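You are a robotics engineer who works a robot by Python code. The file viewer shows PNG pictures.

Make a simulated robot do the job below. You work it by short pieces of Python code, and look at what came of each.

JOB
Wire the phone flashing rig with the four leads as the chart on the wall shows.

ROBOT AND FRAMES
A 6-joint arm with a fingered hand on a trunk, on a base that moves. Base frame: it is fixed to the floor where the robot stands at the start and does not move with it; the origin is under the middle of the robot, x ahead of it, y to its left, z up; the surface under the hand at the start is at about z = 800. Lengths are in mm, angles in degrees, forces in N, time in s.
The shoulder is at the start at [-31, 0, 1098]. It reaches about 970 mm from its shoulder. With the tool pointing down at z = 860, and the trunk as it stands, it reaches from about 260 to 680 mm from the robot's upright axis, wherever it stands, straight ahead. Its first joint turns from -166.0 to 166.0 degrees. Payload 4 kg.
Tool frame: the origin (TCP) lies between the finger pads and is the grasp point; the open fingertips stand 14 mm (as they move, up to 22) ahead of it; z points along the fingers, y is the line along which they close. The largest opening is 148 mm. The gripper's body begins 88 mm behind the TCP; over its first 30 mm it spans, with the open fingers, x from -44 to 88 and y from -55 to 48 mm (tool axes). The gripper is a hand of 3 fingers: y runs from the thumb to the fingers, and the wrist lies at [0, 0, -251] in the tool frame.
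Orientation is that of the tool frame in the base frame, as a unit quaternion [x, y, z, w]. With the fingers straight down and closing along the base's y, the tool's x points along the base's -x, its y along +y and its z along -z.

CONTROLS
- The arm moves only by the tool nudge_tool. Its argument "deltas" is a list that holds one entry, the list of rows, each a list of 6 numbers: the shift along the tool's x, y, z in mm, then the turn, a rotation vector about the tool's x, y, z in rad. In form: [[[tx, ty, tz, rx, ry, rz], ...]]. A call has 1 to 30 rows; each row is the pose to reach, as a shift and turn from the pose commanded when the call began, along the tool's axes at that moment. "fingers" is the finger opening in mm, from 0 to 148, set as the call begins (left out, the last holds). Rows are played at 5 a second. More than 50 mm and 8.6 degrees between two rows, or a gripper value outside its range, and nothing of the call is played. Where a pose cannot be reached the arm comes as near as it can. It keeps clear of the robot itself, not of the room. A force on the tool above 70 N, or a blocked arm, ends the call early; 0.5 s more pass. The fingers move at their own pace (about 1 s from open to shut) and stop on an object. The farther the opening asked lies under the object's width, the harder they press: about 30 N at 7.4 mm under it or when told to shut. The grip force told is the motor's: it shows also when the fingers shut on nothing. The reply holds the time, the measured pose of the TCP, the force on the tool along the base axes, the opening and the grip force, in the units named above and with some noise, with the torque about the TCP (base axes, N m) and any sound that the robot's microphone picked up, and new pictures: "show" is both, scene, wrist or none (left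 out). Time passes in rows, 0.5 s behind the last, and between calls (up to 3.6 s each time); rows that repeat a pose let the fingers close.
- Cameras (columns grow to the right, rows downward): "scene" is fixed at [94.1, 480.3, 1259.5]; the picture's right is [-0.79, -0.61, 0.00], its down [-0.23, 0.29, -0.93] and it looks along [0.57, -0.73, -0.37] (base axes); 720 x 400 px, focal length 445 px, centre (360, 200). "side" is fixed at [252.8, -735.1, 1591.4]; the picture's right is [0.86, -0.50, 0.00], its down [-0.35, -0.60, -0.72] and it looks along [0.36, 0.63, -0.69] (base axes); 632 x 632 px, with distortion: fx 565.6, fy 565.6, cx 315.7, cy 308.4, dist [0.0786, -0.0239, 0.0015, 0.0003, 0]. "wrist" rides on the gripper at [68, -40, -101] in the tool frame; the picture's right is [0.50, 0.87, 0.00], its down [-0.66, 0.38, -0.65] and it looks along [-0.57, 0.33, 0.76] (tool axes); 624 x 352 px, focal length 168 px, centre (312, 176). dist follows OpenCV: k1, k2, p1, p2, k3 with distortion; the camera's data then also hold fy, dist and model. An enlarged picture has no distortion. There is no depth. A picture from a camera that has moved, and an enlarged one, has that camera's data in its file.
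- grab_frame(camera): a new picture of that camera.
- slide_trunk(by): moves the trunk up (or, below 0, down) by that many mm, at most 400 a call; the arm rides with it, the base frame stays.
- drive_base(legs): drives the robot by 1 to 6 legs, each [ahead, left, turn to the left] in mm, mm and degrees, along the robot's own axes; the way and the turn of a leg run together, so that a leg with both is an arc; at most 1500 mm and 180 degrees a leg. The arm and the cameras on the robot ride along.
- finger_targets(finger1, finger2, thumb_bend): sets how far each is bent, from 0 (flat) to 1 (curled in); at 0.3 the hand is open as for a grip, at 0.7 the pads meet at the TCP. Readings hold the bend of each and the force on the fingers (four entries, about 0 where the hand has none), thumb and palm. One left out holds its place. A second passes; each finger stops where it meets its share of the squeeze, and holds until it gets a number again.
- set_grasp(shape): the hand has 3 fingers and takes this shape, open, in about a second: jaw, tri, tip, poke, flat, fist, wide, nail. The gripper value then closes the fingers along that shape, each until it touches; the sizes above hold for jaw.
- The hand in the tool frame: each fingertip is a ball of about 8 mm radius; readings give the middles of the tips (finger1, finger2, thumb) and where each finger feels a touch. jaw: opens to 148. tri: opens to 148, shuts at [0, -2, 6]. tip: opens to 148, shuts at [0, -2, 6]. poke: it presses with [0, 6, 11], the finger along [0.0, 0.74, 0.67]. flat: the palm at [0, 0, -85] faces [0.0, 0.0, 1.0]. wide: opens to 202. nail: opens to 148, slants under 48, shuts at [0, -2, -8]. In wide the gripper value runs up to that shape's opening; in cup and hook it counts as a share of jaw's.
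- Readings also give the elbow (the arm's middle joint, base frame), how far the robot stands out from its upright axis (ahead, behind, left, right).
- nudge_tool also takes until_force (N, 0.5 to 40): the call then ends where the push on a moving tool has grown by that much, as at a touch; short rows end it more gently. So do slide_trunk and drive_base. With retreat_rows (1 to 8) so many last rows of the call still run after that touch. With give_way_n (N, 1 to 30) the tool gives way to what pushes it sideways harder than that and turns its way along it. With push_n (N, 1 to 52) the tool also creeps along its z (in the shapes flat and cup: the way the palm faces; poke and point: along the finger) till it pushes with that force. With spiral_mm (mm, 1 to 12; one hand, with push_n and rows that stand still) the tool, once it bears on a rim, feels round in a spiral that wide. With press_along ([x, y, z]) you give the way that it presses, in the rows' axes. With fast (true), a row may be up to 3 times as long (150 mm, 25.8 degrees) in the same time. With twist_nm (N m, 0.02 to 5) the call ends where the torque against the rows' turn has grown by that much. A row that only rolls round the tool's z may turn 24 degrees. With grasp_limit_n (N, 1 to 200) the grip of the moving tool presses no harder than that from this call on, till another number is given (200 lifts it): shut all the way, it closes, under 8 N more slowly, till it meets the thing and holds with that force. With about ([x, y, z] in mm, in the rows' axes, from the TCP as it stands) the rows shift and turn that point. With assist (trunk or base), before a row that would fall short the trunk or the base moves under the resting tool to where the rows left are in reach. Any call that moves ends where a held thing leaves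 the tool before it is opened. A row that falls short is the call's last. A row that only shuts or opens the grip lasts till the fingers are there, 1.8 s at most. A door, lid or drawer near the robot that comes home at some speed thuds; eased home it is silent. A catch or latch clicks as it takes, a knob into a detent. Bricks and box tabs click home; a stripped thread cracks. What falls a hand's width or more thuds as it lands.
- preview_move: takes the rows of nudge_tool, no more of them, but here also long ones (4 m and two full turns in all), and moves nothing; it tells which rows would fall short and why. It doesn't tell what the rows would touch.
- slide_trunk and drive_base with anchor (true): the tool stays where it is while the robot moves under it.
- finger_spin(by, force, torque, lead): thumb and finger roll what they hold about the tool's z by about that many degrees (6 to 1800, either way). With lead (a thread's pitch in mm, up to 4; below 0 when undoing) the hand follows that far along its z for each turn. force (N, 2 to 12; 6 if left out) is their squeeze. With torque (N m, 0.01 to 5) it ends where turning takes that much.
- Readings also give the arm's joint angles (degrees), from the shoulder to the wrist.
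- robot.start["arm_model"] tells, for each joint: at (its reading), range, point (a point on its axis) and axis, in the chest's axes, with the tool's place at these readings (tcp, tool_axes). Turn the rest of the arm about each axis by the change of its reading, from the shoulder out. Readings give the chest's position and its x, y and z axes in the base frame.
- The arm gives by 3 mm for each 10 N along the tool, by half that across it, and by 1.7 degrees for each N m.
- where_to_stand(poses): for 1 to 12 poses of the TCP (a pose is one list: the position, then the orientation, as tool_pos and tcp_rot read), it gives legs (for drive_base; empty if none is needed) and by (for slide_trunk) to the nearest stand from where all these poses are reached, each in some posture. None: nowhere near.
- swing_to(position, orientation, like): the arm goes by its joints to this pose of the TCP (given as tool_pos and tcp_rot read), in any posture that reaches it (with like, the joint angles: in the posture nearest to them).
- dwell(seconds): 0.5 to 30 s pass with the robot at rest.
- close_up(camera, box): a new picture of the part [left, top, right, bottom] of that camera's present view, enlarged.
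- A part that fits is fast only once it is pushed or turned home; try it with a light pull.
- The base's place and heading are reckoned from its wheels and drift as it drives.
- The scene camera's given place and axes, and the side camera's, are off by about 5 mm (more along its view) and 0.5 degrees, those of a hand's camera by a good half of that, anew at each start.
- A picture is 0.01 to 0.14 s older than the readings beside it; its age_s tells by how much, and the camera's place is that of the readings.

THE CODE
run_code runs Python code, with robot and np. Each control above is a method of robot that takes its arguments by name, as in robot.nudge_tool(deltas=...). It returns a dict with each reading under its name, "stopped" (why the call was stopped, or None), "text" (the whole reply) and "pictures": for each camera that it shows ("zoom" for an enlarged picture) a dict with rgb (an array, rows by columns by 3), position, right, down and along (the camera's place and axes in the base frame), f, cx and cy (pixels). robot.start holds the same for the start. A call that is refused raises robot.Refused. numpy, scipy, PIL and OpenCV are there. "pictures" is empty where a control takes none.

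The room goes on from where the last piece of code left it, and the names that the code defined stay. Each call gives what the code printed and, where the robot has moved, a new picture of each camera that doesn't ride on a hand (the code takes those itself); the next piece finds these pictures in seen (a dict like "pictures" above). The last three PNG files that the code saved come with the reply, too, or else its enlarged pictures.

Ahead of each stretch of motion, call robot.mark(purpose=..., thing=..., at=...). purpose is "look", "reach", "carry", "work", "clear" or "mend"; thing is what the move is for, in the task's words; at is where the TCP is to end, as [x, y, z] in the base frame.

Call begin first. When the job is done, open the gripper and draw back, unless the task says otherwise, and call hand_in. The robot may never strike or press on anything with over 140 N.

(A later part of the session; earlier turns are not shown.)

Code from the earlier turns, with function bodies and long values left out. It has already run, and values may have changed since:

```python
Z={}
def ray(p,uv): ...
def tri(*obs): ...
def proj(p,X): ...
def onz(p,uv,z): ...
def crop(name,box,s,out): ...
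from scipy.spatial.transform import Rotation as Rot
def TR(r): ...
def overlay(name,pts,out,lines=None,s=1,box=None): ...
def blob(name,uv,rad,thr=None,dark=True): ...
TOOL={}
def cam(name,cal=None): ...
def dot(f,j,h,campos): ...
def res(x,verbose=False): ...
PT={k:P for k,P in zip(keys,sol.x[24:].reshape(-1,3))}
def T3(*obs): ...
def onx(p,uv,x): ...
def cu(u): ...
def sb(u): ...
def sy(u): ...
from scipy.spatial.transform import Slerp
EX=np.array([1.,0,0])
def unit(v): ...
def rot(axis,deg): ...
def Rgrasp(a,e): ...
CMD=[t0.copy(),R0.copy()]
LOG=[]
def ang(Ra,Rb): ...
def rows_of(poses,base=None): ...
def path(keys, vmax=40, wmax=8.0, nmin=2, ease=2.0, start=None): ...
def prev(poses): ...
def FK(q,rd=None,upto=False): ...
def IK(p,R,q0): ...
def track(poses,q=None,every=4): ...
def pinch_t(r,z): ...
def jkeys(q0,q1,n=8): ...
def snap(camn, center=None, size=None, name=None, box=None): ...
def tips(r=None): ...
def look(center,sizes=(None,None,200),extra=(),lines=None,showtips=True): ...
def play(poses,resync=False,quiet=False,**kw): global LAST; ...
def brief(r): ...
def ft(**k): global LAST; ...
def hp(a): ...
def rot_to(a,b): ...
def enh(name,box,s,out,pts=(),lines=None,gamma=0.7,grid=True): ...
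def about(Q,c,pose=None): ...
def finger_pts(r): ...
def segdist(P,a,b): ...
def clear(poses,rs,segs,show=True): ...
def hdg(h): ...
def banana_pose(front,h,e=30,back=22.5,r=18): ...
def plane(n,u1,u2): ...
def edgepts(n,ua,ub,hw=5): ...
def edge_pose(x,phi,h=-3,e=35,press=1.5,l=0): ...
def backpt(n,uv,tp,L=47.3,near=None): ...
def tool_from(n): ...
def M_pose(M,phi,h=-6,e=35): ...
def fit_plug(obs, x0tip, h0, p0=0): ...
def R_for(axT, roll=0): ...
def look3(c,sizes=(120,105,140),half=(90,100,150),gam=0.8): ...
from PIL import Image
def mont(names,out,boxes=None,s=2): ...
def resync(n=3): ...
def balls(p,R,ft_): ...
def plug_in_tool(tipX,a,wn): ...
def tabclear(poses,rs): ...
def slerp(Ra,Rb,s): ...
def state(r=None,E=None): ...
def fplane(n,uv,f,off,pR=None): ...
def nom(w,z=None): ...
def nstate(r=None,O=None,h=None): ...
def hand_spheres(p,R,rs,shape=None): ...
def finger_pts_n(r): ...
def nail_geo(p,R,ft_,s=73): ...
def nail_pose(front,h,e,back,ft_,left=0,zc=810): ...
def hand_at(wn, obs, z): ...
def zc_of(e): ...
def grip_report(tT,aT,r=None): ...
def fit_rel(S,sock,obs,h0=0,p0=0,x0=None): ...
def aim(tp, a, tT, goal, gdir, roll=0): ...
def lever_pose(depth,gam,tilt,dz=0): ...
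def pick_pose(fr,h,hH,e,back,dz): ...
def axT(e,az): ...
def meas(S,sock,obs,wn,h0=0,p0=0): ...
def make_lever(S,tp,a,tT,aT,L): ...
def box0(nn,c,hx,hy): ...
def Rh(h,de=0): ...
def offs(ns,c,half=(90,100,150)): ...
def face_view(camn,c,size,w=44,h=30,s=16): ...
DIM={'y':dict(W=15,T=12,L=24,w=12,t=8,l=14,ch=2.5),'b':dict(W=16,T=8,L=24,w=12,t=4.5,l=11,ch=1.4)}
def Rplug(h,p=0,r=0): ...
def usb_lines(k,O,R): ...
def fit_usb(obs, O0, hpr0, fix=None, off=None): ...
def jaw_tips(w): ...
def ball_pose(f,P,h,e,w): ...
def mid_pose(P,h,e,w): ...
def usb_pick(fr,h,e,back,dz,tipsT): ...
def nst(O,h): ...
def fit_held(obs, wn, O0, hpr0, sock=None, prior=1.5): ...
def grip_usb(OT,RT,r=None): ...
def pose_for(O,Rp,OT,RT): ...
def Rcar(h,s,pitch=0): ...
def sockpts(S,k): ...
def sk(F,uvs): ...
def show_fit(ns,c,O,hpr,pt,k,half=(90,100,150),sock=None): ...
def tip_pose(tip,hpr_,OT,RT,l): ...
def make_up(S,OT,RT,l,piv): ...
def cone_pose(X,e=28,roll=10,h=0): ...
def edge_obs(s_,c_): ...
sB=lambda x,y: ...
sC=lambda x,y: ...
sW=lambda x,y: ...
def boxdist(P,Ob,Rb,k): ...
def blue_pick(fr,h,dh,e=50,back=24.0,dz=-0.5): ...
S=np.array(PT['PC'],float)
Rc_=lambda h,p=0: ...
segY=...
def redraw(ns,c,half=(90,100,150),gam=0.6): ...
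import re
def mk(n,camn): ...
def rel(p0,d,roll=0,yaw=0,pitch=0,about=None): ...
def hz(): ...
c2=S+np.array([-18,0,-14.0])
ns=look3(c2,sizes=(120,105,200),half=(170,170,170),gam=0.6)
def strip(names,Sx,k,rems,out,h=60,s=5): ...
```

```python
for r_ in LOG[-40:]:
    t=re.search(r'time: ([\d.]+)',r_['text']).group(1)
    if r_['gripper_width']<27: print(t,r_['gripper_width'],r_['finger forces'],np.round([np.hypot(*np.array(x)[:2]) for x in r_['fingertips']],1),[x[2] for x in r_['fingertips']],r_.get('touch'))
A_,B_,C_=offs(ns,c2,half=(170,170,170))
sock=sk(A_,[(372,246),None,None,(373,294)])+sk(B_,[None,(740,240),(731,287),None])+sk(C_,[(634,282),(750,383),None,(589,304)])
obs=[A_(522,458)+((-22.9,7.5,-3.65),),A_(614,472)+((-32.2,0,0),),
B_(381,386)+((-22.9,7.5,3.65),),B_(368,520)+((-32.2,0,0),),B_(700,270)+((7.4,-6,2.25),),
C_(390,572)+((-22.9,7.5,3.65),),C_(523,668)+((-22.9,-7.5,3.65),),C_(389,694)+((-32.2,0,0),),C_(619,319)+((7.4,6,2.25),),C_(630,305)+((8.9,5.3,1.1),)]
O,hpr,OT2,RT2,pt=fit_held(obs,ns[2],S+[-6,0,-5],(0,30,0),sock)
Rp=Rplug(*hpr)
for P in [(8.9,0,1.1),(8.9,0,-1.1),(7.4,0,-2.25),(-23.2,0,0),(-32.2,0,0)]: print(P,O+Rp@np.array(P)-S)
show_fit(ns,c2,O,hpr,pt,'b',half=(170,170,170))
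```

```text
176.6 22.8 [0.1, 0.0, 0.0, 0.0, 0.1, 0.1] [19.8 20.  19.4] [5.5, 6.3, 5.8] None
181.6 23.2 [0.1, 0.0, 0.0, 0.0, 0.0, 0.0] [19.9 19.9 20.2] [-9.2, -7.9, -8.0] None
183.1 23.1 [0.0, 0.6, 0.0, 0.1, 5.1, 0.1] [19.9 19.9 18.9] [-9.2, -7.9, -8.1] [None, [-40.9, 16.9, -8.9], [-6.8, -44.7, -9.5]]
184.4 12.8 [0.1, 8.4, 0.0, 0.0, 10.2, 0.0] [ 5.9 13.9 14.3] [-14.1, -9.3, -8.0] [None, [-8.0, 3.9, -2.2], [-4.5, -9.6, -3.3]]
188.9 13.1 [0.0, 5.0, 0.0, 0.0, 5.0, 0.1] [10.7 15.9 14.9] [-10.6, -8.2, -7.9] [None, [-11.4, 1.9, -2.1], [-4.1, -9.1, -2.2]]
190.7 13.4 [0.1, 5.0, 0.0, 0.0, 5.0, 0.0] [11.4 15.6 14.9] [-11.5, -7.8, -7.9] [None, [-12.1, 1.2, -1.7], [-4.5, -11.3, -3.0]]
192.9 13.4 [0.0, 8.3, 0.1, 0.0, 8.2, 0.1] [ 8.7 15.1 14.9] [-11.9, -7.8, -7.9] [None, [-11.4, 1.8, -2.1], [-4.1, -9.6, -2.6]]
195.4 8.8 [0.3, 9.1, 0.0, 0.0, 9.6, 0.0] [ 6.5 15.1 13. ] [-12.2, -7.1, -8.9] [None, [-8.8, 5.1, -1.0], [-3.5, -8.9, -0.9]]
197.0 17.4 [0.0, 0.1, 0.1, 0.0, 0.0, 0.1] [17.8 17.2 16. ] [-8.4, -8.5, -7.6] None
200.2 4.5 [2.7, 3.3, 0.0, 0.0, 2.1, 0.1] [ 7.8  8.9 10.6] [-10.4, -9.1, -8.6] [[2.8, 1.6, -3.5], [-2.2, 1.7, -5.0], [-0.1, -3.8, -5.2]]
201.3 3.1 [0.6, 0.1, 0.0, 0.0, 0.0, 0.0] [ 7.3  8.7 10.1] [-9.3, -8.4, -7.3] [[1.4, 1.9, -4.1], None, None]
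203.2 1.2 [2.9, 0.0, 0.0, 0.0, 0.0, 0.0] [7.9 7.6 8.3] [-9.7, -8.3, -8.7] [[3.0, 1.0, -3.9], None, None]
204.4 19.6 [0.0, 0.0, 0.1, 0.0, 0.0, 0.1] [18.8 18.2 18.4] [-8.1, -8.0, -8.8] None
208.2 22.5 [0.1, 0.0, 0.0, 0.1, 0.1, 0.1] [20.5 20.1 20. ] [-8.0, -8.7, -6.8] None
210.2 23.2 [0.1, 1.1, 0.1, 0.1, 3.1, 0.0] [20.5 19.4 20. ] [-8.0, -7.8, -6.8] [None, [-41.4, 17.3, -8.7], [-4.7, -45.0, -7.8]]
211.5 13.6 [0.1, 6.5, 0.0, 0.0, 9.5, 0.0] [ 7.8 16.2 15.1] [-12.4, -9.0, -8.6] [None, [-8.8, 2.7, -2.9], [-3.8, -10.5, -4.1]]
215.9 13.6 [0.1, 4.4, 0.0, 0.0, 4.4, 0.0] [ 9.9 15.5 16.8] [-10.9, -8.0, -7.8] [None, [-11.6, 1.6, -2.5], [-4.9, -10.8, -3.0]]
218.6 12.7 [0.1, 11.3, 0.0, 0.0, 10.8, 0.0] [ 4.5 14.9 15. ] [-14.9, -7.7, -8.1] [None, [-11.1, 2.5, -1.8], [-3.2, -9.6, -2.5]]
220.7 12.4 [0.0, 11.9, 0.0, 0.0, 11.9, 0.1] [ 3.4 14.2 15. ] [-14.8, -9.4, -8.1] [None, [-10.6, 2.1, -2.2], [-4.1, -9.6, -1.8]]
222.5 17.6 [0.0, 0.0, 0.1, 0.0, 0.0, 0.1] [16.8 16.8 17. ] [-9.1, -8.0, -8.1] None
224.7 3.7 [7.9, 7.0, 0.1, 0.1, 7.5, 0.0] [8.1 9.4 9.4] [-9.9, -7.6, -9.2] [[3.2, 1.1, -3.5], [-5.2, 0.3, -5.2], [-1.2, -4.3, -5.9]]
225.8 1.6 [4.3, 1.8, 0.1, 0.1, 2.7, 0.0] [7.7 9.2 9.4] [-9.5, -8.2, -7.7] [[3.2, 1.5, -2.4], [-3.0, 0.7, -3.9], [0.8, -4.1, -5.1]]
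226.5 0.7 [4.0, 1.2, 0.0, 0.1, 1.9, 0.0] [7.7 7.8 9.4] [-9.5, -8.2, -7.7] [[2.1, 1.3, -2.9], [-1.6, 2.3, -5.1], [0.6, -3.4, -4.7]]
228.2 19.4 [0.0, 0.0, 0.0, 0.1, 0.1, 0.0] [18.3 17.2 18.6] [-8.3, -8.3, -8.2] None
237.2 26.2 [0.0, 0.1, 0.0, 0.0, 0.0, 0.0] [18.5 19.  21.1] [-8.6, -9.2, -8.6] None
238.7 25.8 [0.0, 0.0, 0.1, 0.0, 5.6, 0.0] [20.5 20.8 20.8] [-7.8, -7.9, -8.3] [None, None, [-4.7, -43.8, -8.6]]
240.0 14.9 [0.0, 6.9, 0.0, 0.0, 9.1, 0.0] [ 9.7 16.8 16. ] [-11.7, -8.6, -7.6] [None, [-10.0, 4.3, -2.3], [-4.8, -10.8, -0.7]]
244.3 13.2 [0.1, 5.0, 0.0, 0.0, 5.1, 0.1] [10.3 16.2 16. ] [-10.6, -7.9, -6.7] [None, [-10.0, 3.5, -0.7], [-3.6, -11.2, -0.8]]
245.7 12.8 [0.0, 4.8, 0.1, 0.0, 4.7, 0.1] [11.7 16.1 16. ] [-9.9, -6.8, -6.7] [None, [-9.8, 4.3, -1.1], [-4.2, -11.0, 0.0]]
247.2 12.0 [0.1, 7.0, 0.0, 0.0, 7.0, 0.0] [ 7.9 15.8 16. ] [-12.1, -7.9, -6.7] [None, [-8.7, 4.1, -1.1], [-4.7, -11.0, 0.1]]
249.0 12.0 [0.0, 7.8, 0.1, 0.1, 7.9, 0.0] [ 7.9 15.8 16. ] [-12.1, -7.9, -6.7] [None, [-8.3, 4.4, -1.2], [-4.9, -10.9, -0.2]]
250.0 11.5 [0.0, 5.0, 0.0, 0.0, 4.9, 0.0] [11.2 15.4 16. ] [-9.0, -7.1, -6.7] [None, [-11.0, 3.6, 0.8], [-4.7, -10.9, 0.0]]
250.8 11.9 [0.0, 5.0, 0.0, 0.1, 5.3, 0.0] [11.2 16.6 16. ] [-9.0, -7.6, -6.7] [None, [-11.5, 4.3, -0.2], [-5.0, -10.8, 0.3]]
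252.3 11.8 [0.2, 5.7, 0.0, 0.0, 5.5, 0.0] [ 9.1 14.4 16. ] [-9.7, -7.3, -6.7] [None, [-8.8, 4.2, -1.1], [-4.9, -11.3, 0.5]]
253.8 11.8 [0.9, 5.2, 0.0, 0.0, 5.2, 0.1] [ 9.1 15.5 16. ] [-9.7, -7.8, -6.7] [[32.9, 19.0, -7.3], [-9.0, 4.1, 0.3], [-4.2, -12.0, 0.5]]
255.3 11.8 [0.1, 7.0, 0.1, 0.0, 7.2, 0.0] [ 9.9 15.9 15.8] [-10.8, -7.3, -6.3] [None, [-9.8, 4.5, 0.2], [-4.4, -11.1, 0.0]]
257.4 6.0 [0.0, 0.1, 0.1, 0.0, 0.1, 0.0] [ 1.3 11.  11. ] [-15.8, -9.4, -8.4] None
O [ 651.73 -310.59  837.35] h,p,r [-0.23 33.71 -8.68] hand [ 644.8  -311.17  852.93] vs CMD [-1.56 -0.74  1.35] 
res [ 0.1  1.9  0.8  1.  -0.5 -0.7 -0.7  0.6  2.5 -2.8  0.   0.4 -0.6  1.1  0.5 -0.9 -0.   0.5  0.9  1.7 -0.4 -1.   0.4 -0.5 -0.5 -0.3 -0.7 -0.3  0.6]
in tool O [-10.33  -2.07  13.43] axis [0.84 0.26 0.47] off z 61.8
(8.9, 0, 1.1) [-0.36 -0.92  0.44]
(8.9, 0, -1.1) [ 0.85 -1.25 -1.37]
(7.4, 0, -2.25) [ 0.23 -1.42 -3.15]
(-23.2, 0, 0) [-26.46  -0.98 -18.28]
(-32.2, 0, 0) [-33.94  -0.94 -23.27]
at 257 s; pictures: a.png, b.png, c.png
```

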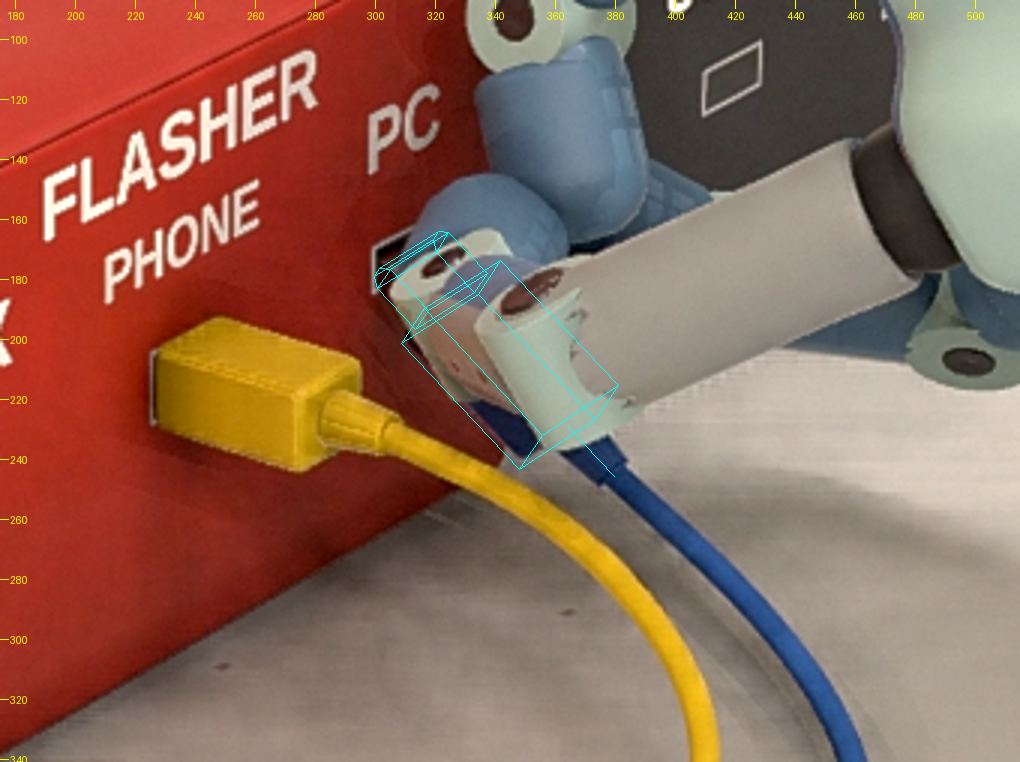

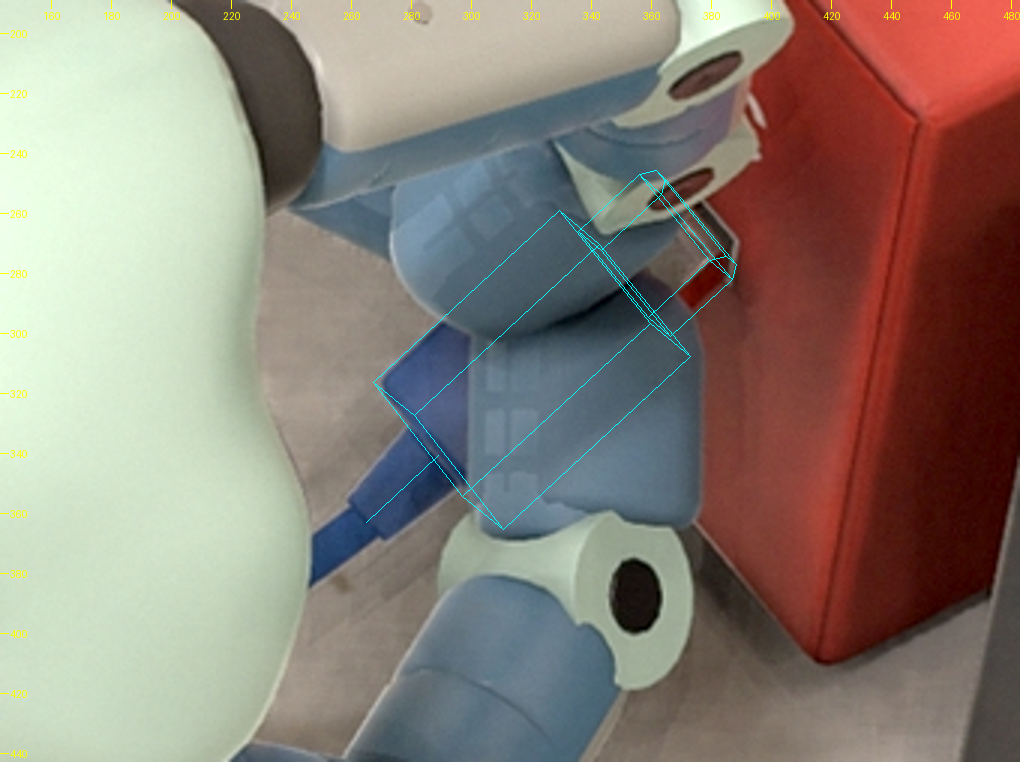

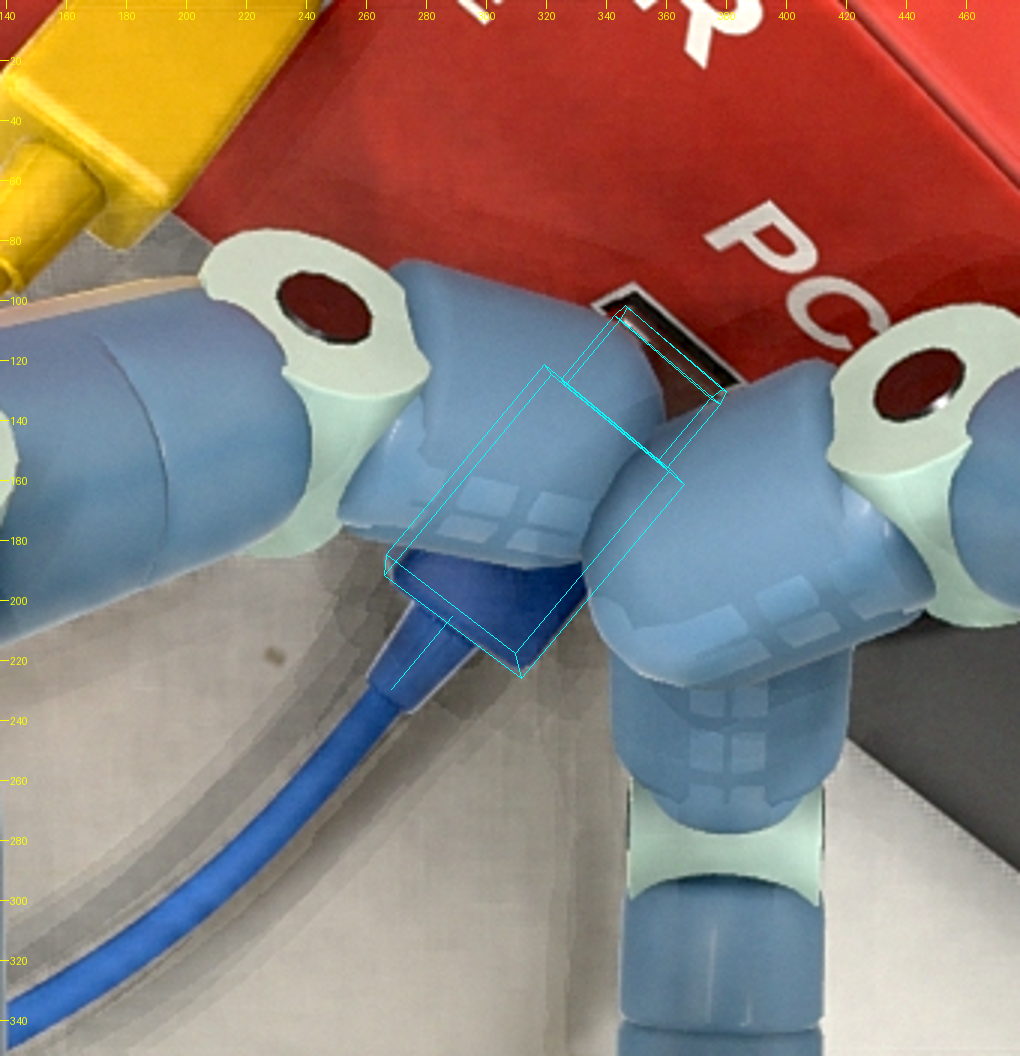

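```python
axp=Rplug(0,33.7,0)[:,0];RF=S+np.array([-26.5,-0.4,-18.3]);X=RF-axp*10.5
print('X',X,X-S)
for e in (24,26,28,30,33):
    for ro in (0,4):
        R=rot(EX,ro)@Rgrasp(hdg(0),e);print(e,ro,end=' ');clear([(X,R)],[15.5]*3,segY)
R=Rgrasp(hdg(0),30);H=hand_spheres(X,R,[15.5]*3)
print(ang(R,CMD[1]),Rot.from_matrix(R@CMD[1].T).as_rotvec(degrees=True))
n=snap('scene',[590,-290,815],150);enh(n,(0,0,720,400),2,'a.png',pts=[h[:3] for h in H[[18+6,18+12,36+6,36+12]]]+[X],gamma=0.7)
n=snap('wrist');enh(n,(0,0,624,352),2,'b.png',pts=[h[:3] for h in H[[18+6,18+12,36+6,36+12]]]+[X],gamma=0.7)
print(H[[18+6,18+12,36+6,36+12]])
```

```text
X [ 623.65 -309.94  818.62] [-35.24  -0.4  -24.13]
24 0 [ 623.65 -309.94  818.62] [32.14 32.22  9.42 24.31 -2.6 ]
24 4 [ 623.65 -309.94  818.62] [30.73 30.46  6.45 24.31 -4.77]
26 0 [ 623.65 -309.94  818.62] [31.92 31.89  8.09 22.94 -1.87]
26 4 [ 623.65 -309.94  818.62] [30.53 30.14  4.96 22.94 -4.04]
28 0 [ 623.65 -309.94  818.62] [31.69 31.55  6.67 21.58 -1.13]
28 4 [ 623.65 -309.94  818.62] [30.32 29.81  3.5  21.58 -3.31]
30 0 [ 623.65 -309.94  818.62] [31.44 31.19  5.13 20.23 -0.38]
30 4 [ 623.65 -309.94  818.62] [30.09 29.47  2.08 20.23 -2.56]
33 0 [ 623.65 -309.94  818.62] [31.06 30.64  2.86 18.2   0.77]
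33 4 [ 623.65 -309.94  818.62] [29.73 28.94  0.05 18.2  -1.41]
16.450777849891647 [-16.04   1.39   3.4 ]
[[ 572.35 -360.14  814.77    9.5     1.  ]
 [ 601.97 -341.46  810.12   10.      1.  ]
 [ 572.35 -259.74  814.77    9.5     2.  ]
 [ 601.97 -278.41  810.12   10.      2.  ]]
at 257 s; pictures: a.png, b.png
```

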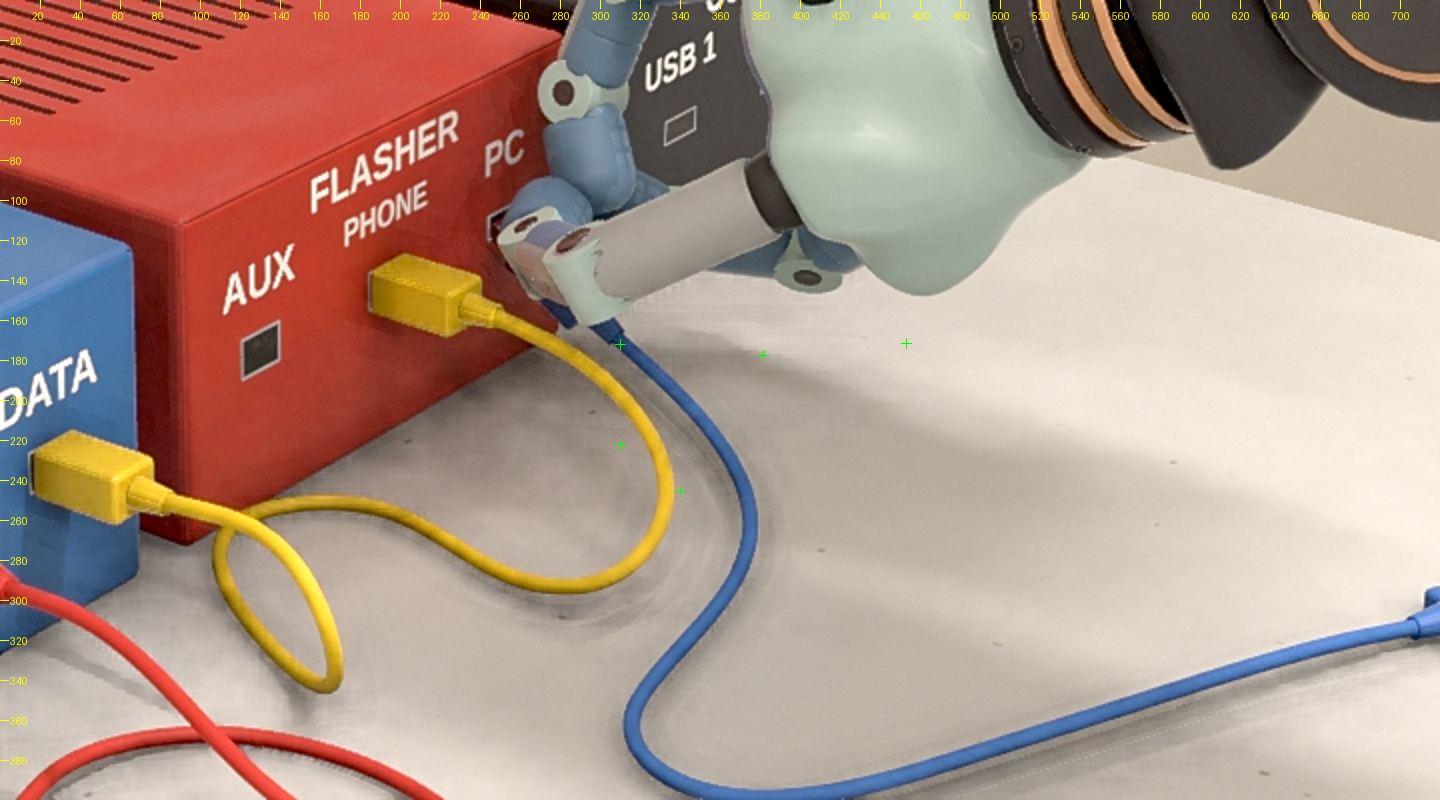

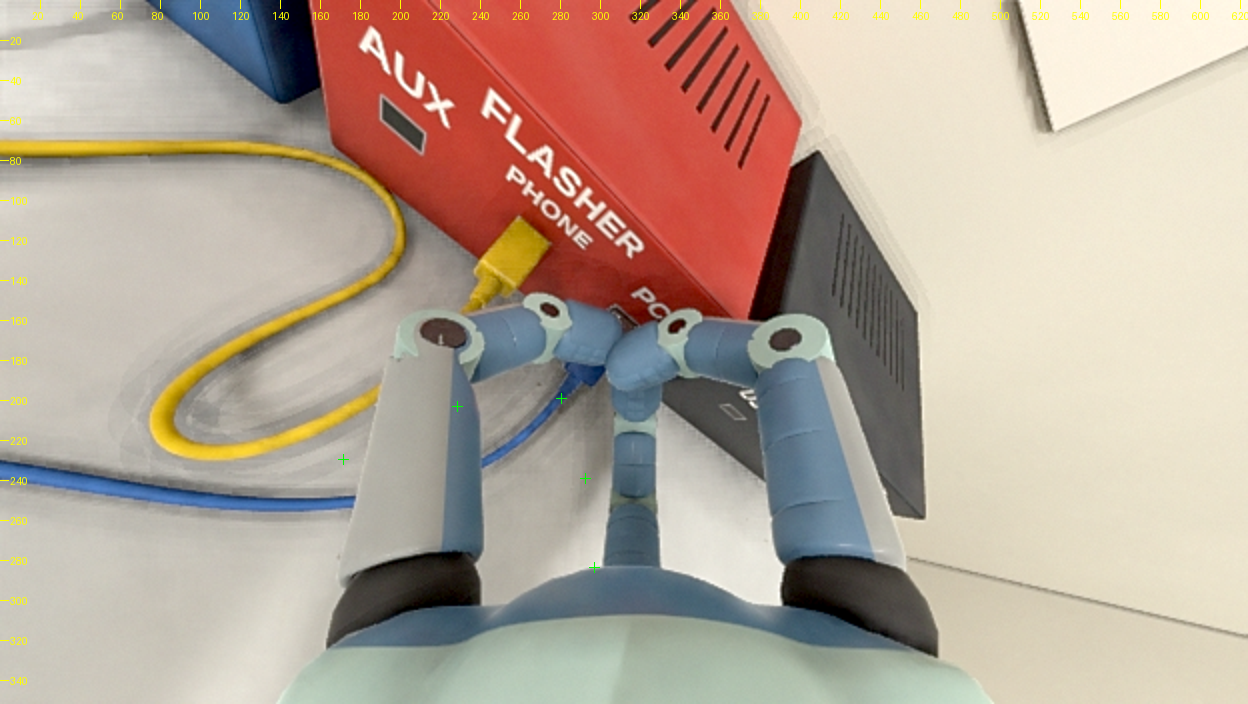

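```python
sn,wn=list(Z)[-2:]; print(sn,wn)
def ray(p,uv):
    d=p['along']+p['right']*(uv[0]-p['cx'])/p['f']+p['down']*(uv[1]-p['cy'])/p['f'];return np.array(p['position']),d/np.linalg.norm(d)
def curve3(n1,c1,n2,c2):
    from scipy.interpolate import splprep,splev
    c2=np.array(c2,float)/2;tck,_=splprep(c2.T,s=0,k=min(3,len(c2)-1));cc=np.array(splev(np.linspace(0,1,400),tck)).T
    out=[]
    for uv in c1:
        o,d=ray(cam(n1),np.array(uv)/2.0);zs=np.arange(799,850,0.25);P=[o+d*(z-o[2])/d[2] for z in zs]
        e=[np.linalg.norm(cc-proj(cam(n2),X),axis=1).min() for X in P];i=int(np.argmin(e));out.append(P[i]);print(uv,P[i],'%.1f'%e[i])
    return np.array(out)
CB=curve3(sn,[(632,350),(660,377),(700,418),(735,470),(751,525),(735,585),(690,640),(640,700)],wn,[(568,395),(540,425),(510,450),(484,464),(420,490),(355,502),(280,504),(200,500),(100,485),(0,468)])
CY=curve3(sn,[(505,318),(560,346),(610,382),(650,435),(668,490),(655,545),(610,582),(560,586)],wn,[(478,298),(450,325),(415,360),(378,392),(320,425),(260,447),(210,453),(172,440),(163,415),(200,375),(260,335)])
```

```text
scene402 wrist403
(632, 350) [ 620.69 -310.55  817.75] 0.2
(660, 377) [ 611.57 -309.47  813.5 ] 0.1
(700, 418) [ 596.   -303.79  809.25] 0.1
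(735, 470) [ 565.16 -271.37  817.75] 0.1
(751, 525) [ 566.41 -281.24  799.  ] 2.1
(735, 585) [ 553.29 -254.21  799.  ] 1.7
(690, 640) [ 546.5  -225.45  799.75] 0.0
(640, 700) [ 541.1  -197.83  799.  ] 25.2
(505, 318) [ 622.94 -260.08  844.25] 0.0
(560, 346) [ 605.96 -258.41  842.5 ] 0.1
(610, 382) [ 589.9  -255.66  839.  ] 0.3
(650, 435) [ 572.83 -247.04  834.  ] 0.3
(668, 490) [ 563.76 -241.24  825.25] 4.9
(655, 545) [ 561.73 -233.44  815.25] 0.3
(610, 582) [ 565.04 -220.68  810.25] 0.6
(560, 586) [ 576.5  -217.7   806.75] 0.0
at 257 s; pictures: none, as the robot has not moved
```

```python
CMD[0]=CMD[0]+np.array([-0.5,-0.4,0.6])
Rg=Rgrasp(hdg(3),35);X=RF-axp*12
sl=Slerp([0,1],Rot.from_matrix([CMD[1],Rg]));Rm=lambda f:sl(f).as_matrix()
keys=[(CMD[0]+[-6,0,1.5],Rm(0.15)),(np.array([S[0]-31,-310,S[2]-1]),Rm(0.6)),(X+[-4.5,0,10],Rm(0.95)),(X+[-3.5,0,1.5],Rg)]
rows=path(keys,vmax=6,wmax=3.5,ease=1.5)
segY2=segY[:2]+[(CY[i],CY[i+1],1.8) for i in range(0,5)]
cl=clear(rows,[15.8]*3,segY2,show=False);print(len(rows),cl.min(0));track(rows,every=5)
robot.mark(purpose='mend',thing='blue plug, slipped from the pinch at flasher PC: grip it behind its body',at=list(X))
r=play(rows,fingers=15,until_force=4)
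ns=look3(c2,sizes=(120,105,200),half=(170,170,170),gam=0.6)
```

```text
10 [3.47 5.15 3.75 0.79 0.79 3.04 9.09 0.74 2.1 ]
0 [ 644.05 -310.83  852.92] [ 13.15  42.5    0.   118.13 -22.07 -52.48  84.17] 0.0
5 [ 622.97 -309.96  836.64] [ 12.51  41.55   0.   120.5  -19.97 -48.59  70.94] 0.0
9 [ 618.91 -309.94  819.29] [ 11.97  43.17   0.   119.98 -18.2  -47.67  65.24] 0.0
t 260.2 stopped None pos [ 618.8 -308.7  819.6] err [-0.11  1.24  0.31] angerr 0.39 F [0.1, 0.3, -0.2] T [-0.01, 0.02, -0.01] w 14.3 ff 0.1 [0.0, 0.1, 0.0, 0.0, 0.0, 0.1] bend [0.71, 0.71, 0.59] tips [[13.0, 7.9, -7.2], [-13.0, 7.5, -8.1], [-0.1, -15.5, -8.4]] q [11.6, 43.2, 0.0, 119.8, -17.5, -47.4, 65.1]
['scene404', 'side405', 'wrist406'] [ 620.22 -310.62  817.01]
at 260 s; pictures: scene, side, a.png, b.png, c.png
```

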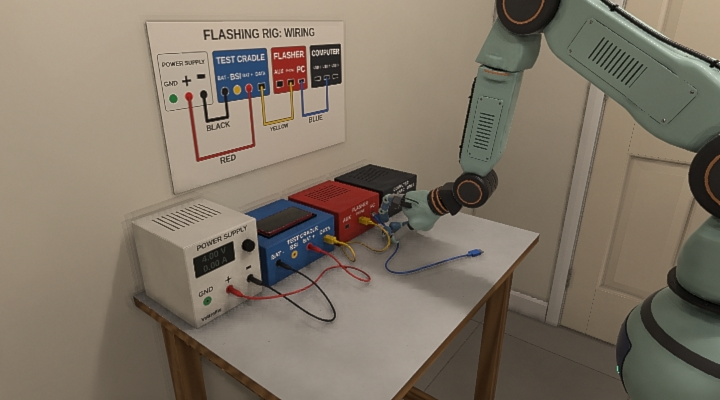

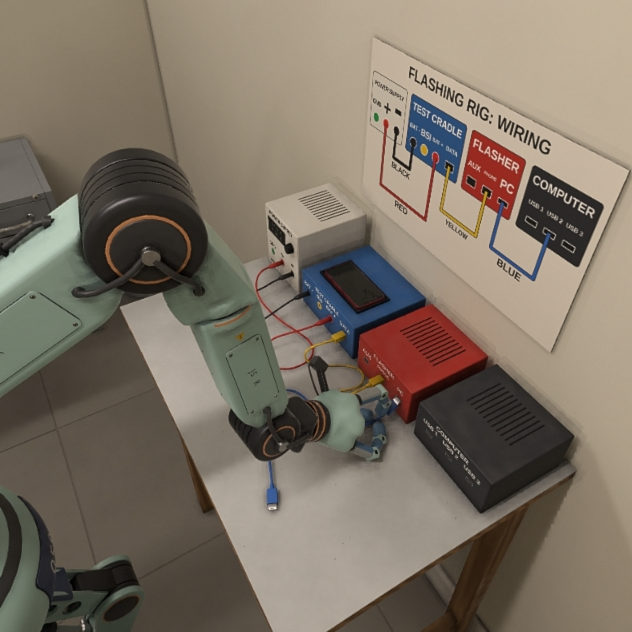

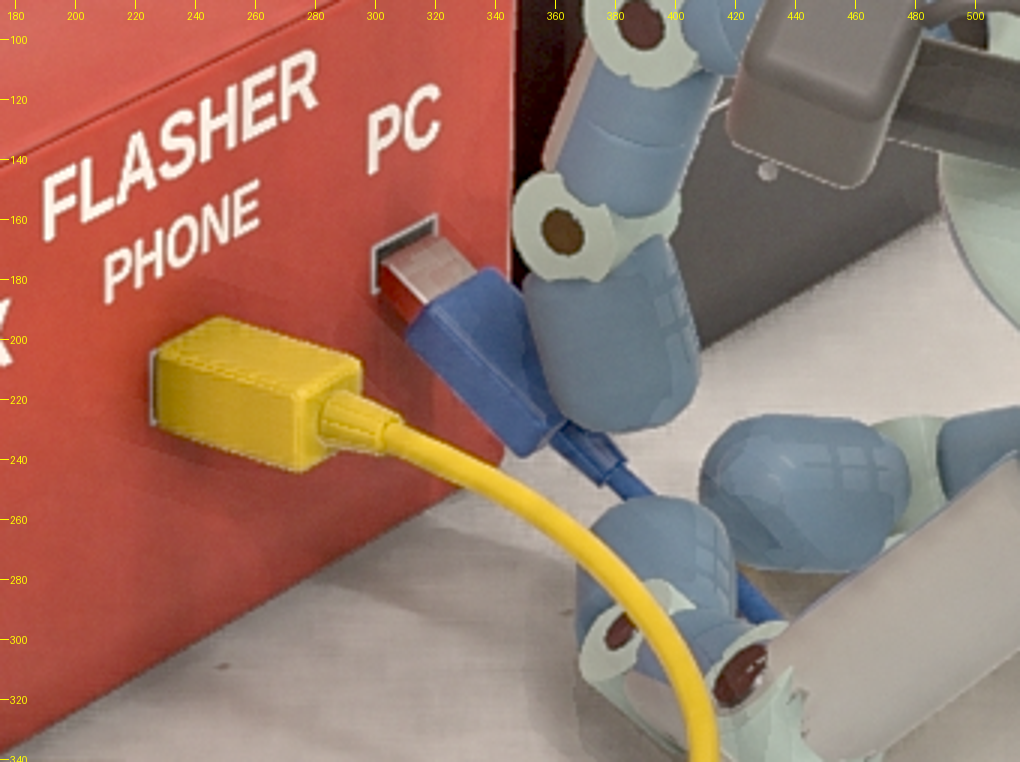

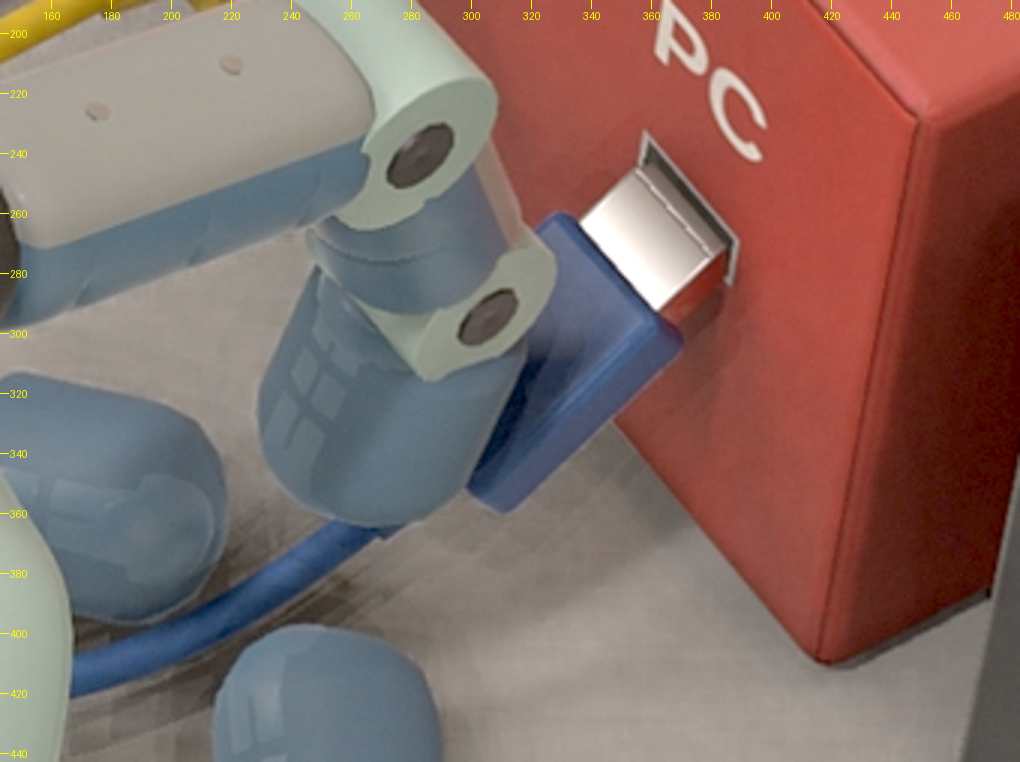

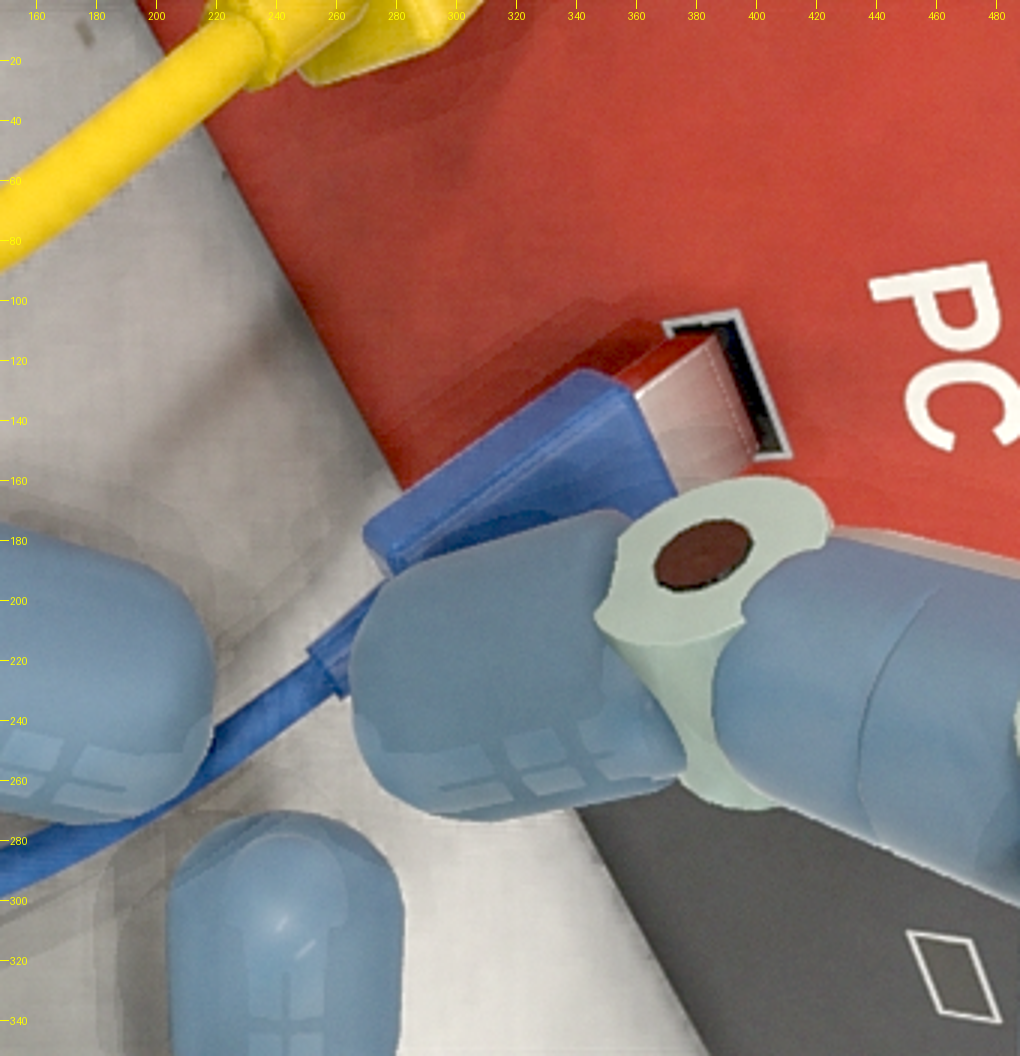

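```python
A_,B_,C_=offs(ns,c2,half=(170,170,170))
sock=sk(A_,[(372,246),(438,214),None,(373,294)])+sk(B_,[(644,129),(740,240),(731,287),None])+sk(C_,[(739,309),(793,458),None,(661,321)])
obs=[A_(522,458)+((-22.9,7.5,-3.65),),A_(614,472)+((-32.2,0,0),),A_(405,330)+((-0.3,7.5,-3.65),),A_(498,268)+((-0.3,-7.5,3.65),),
B_(555,211)+((-0.3,7.5,3.65),),B_(684,343)+((-0.3,-7.5,-3.65),),B_(504,514)+((-22.9,-7.5,-3.65),),B_(466,486)+((-22.9,-7.5,3.65),),B_(711,260)+((7.4,-6,2.25),),B_(636,172)+((7.4,6,2.25),),
C_(362,530)+((-22.9,7.5,-3.65),),C_(580,367)+((-0.3,7.5,-3.65),),C_(630,387)+((-0.3,7.5,3.65),),C_(325,674)+((-32.2,0,0),),C_(706,341)+((7.4,6,2.25),),C_(753,461)+((7.4,-6,2.25),)]
O,hpr,OT2,RT2,pt=fit_held(obs,ns[2],S+[-6,0,-5],(0,30,0),sock)
Rp=Rplug(*hpr)
for P in [(8.9,0,1.1),(8.9,0,-1.1),(7.4,0,-2.25),(-23.2,0,0),(-32.2,0,0)]: print(P,O+Rp@np.array(P)-S)
grip_usb(OT2,RT2);print('TCP in plug',RT2.T@(-OT2))
# cord points from side + wrist
cw=dict(cam(ns[2]));cw['position']=cw['position']+pt-tool_from(ns[2])[0]
from scipy.interpolate import splprep,splev
cc=np.array([C_(*q)[1] for q in [(325,674),(270,712),(220,748),(150,800),(80,842),(0,880)]]);tck,_=splprep(cc.T,s=0);cc=np.array(splev(np.linspace(0,1,400),tck)).T
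for q in [(335,543),(290,575),(240,607),(190,634),(130,660)]:
    o,d=ray(cam(ns[1]),B_(*q)[1]);P=[o+d*(z-o[2])/d[2] for z in np.arange(800,830,0.1)];e=[np.linalg.norm(cc-proj(cw,x),axis=1).min() for x in P];x=P[int(np.argmin(e))];print(x-S,Rp.T@(x-O),'%.1f'%min(e))
```

```text
O [ 651.91 -309.95  837.88] h,p,r [ 0.   32.67 -2.  ] hand [ 618.86 -310.23  820.01] vs CMD [-0.04 -0.29  0.72] 
res [-0.3  0.2  0.4 -0.3  0.   2.5 -0.5 -1.2  0.8 -1.  -0.3  1.3 -1.3 -0.   1.   1.3  0.3 -0.8 -0.4 -1.6 -0.3 -0.9  1.   0.5 -0.5  0.2  0.2 -0.2 -0.2  0.8  0.4  0.9  0.  -0.5  0.8 -0.1 -1.1 -0.2 -0.
 -0.1  0.3]
in tool O [28.36 18.04 16.8 ] axis [0.78 0.5  0.38] off z 67.7
(8.9, 0, 1.1) [-0.08 -0.37  0.86]
(8.9, 0, -1.1) [ 1.11 -0.45 -0.99]
(7.4, 0, -2.25) [ 0.47 -0.49 -2.77]
(-23.2, 0, 0) [-26.51  -0.41 -17.4 ]
(-32.2, 0, 0) [-34.08  -0.41 -22.25]
0 ball [-24.  -1.  17.] joint [-9.1 -1.1 29.2] c1 [-28.8  -5.5   5.5] c2 [-29.2   4.4   6.1] touch None
1 ball [-48.4 -16.5   6.7] joint [-58.3 -32.9   7.4] c1 [-45.5  -5.6  -0.4] c2 [-37.2 -10.5   2.5] touch None
2 ball [-50.1  14.4   8.8] joint [-61.4  29.7  11.5] c1 [-38.6  10.    4. ] c2 [-46.4   4.9   0.4] touch None
TCP in plug [-37.47  -0.38   2.79]
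[-37.1   -0.64 -24.65] [-36.03  -0.22  -0.39] 0.1
[-41.62  -0.26 -26.85] [-41.03   0.14   0.21] 0.2
[-46.68   0.19 -28.75] [-46.31   0.55   1.35] 0.2
[-51.56   0.93 -30.35] [-51.28   1.24   2.66] 0.2
[-57.07   2.32 -32.15] [-56.89   2.59   4.17] 0.0
at 260 s; pictures: none, as the robot has not moved
```

```python
CMD[0]=pt.copy()
Xg=O+Rp@np.array([-35.5,0,0.5]);print(Xg-S)
r=play([((CMD[0]+Xg)/2,CMD[1].copy()),(Xg,CMD[1].copy())],until_force=4)
r=play([(Xg,CMD[1].copy())]*2,fingers=5,grasp_limit_n=4)
ns=look3(c2,sizes=(120,105,200),half=(170,170,170),gam=0.6)
```

```text
[-37.13  -0.39 -23.61]
t 261.0 stopped None pos [ 620.7 -308.4  817.7] err [-1.06  1.53 -1.43] angerr 0.39 F [-0.4, 0.1, -0.4] T [-0.01, 0.02, -0.01] w 14.3 ff 0.1 [0.0, 0.0, 0.0, 0.1, 0.0, 0.0] bend [0.71, 0.71, 0.59] tips [[13.0, 7.9, -7.2], [-13.0, 7.5, -8.1], [-0.1, -15.5, -8.4]] q [11.5, 43.5, 0.0, 119.3, -17.4, -47.2, 65.1]
t 262.6 stopped None pos [ 620.7 -308.4  817.7] err [-1.06  1.53 -1.43] angerr 0.39 F [0.1, -0.3, 0.1] T [0.01, 0.0, -0.02] w 4.9 ff 0.1 [0.1, 0.1, 0.0, 0.0, 0.0, 0.1] bend [0.73, 0.73, 0.62] tips [[9.3, 4.9, -8.4], [-7.9, 5.4, -7.2], [-0.2, -10.4, -7.4]] q [11.5, 43.5, 0.0, 119.3, -17.5, -47.2, 65.1]
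  extra {'mean force': [-0.13, -0.09, 0.03]}
['scene407', 'side408', 'wrist409'] [ 622.85 -309.45  818.52]
at 263 s; pictures: scene, side, a.png, b.png, c.png
```

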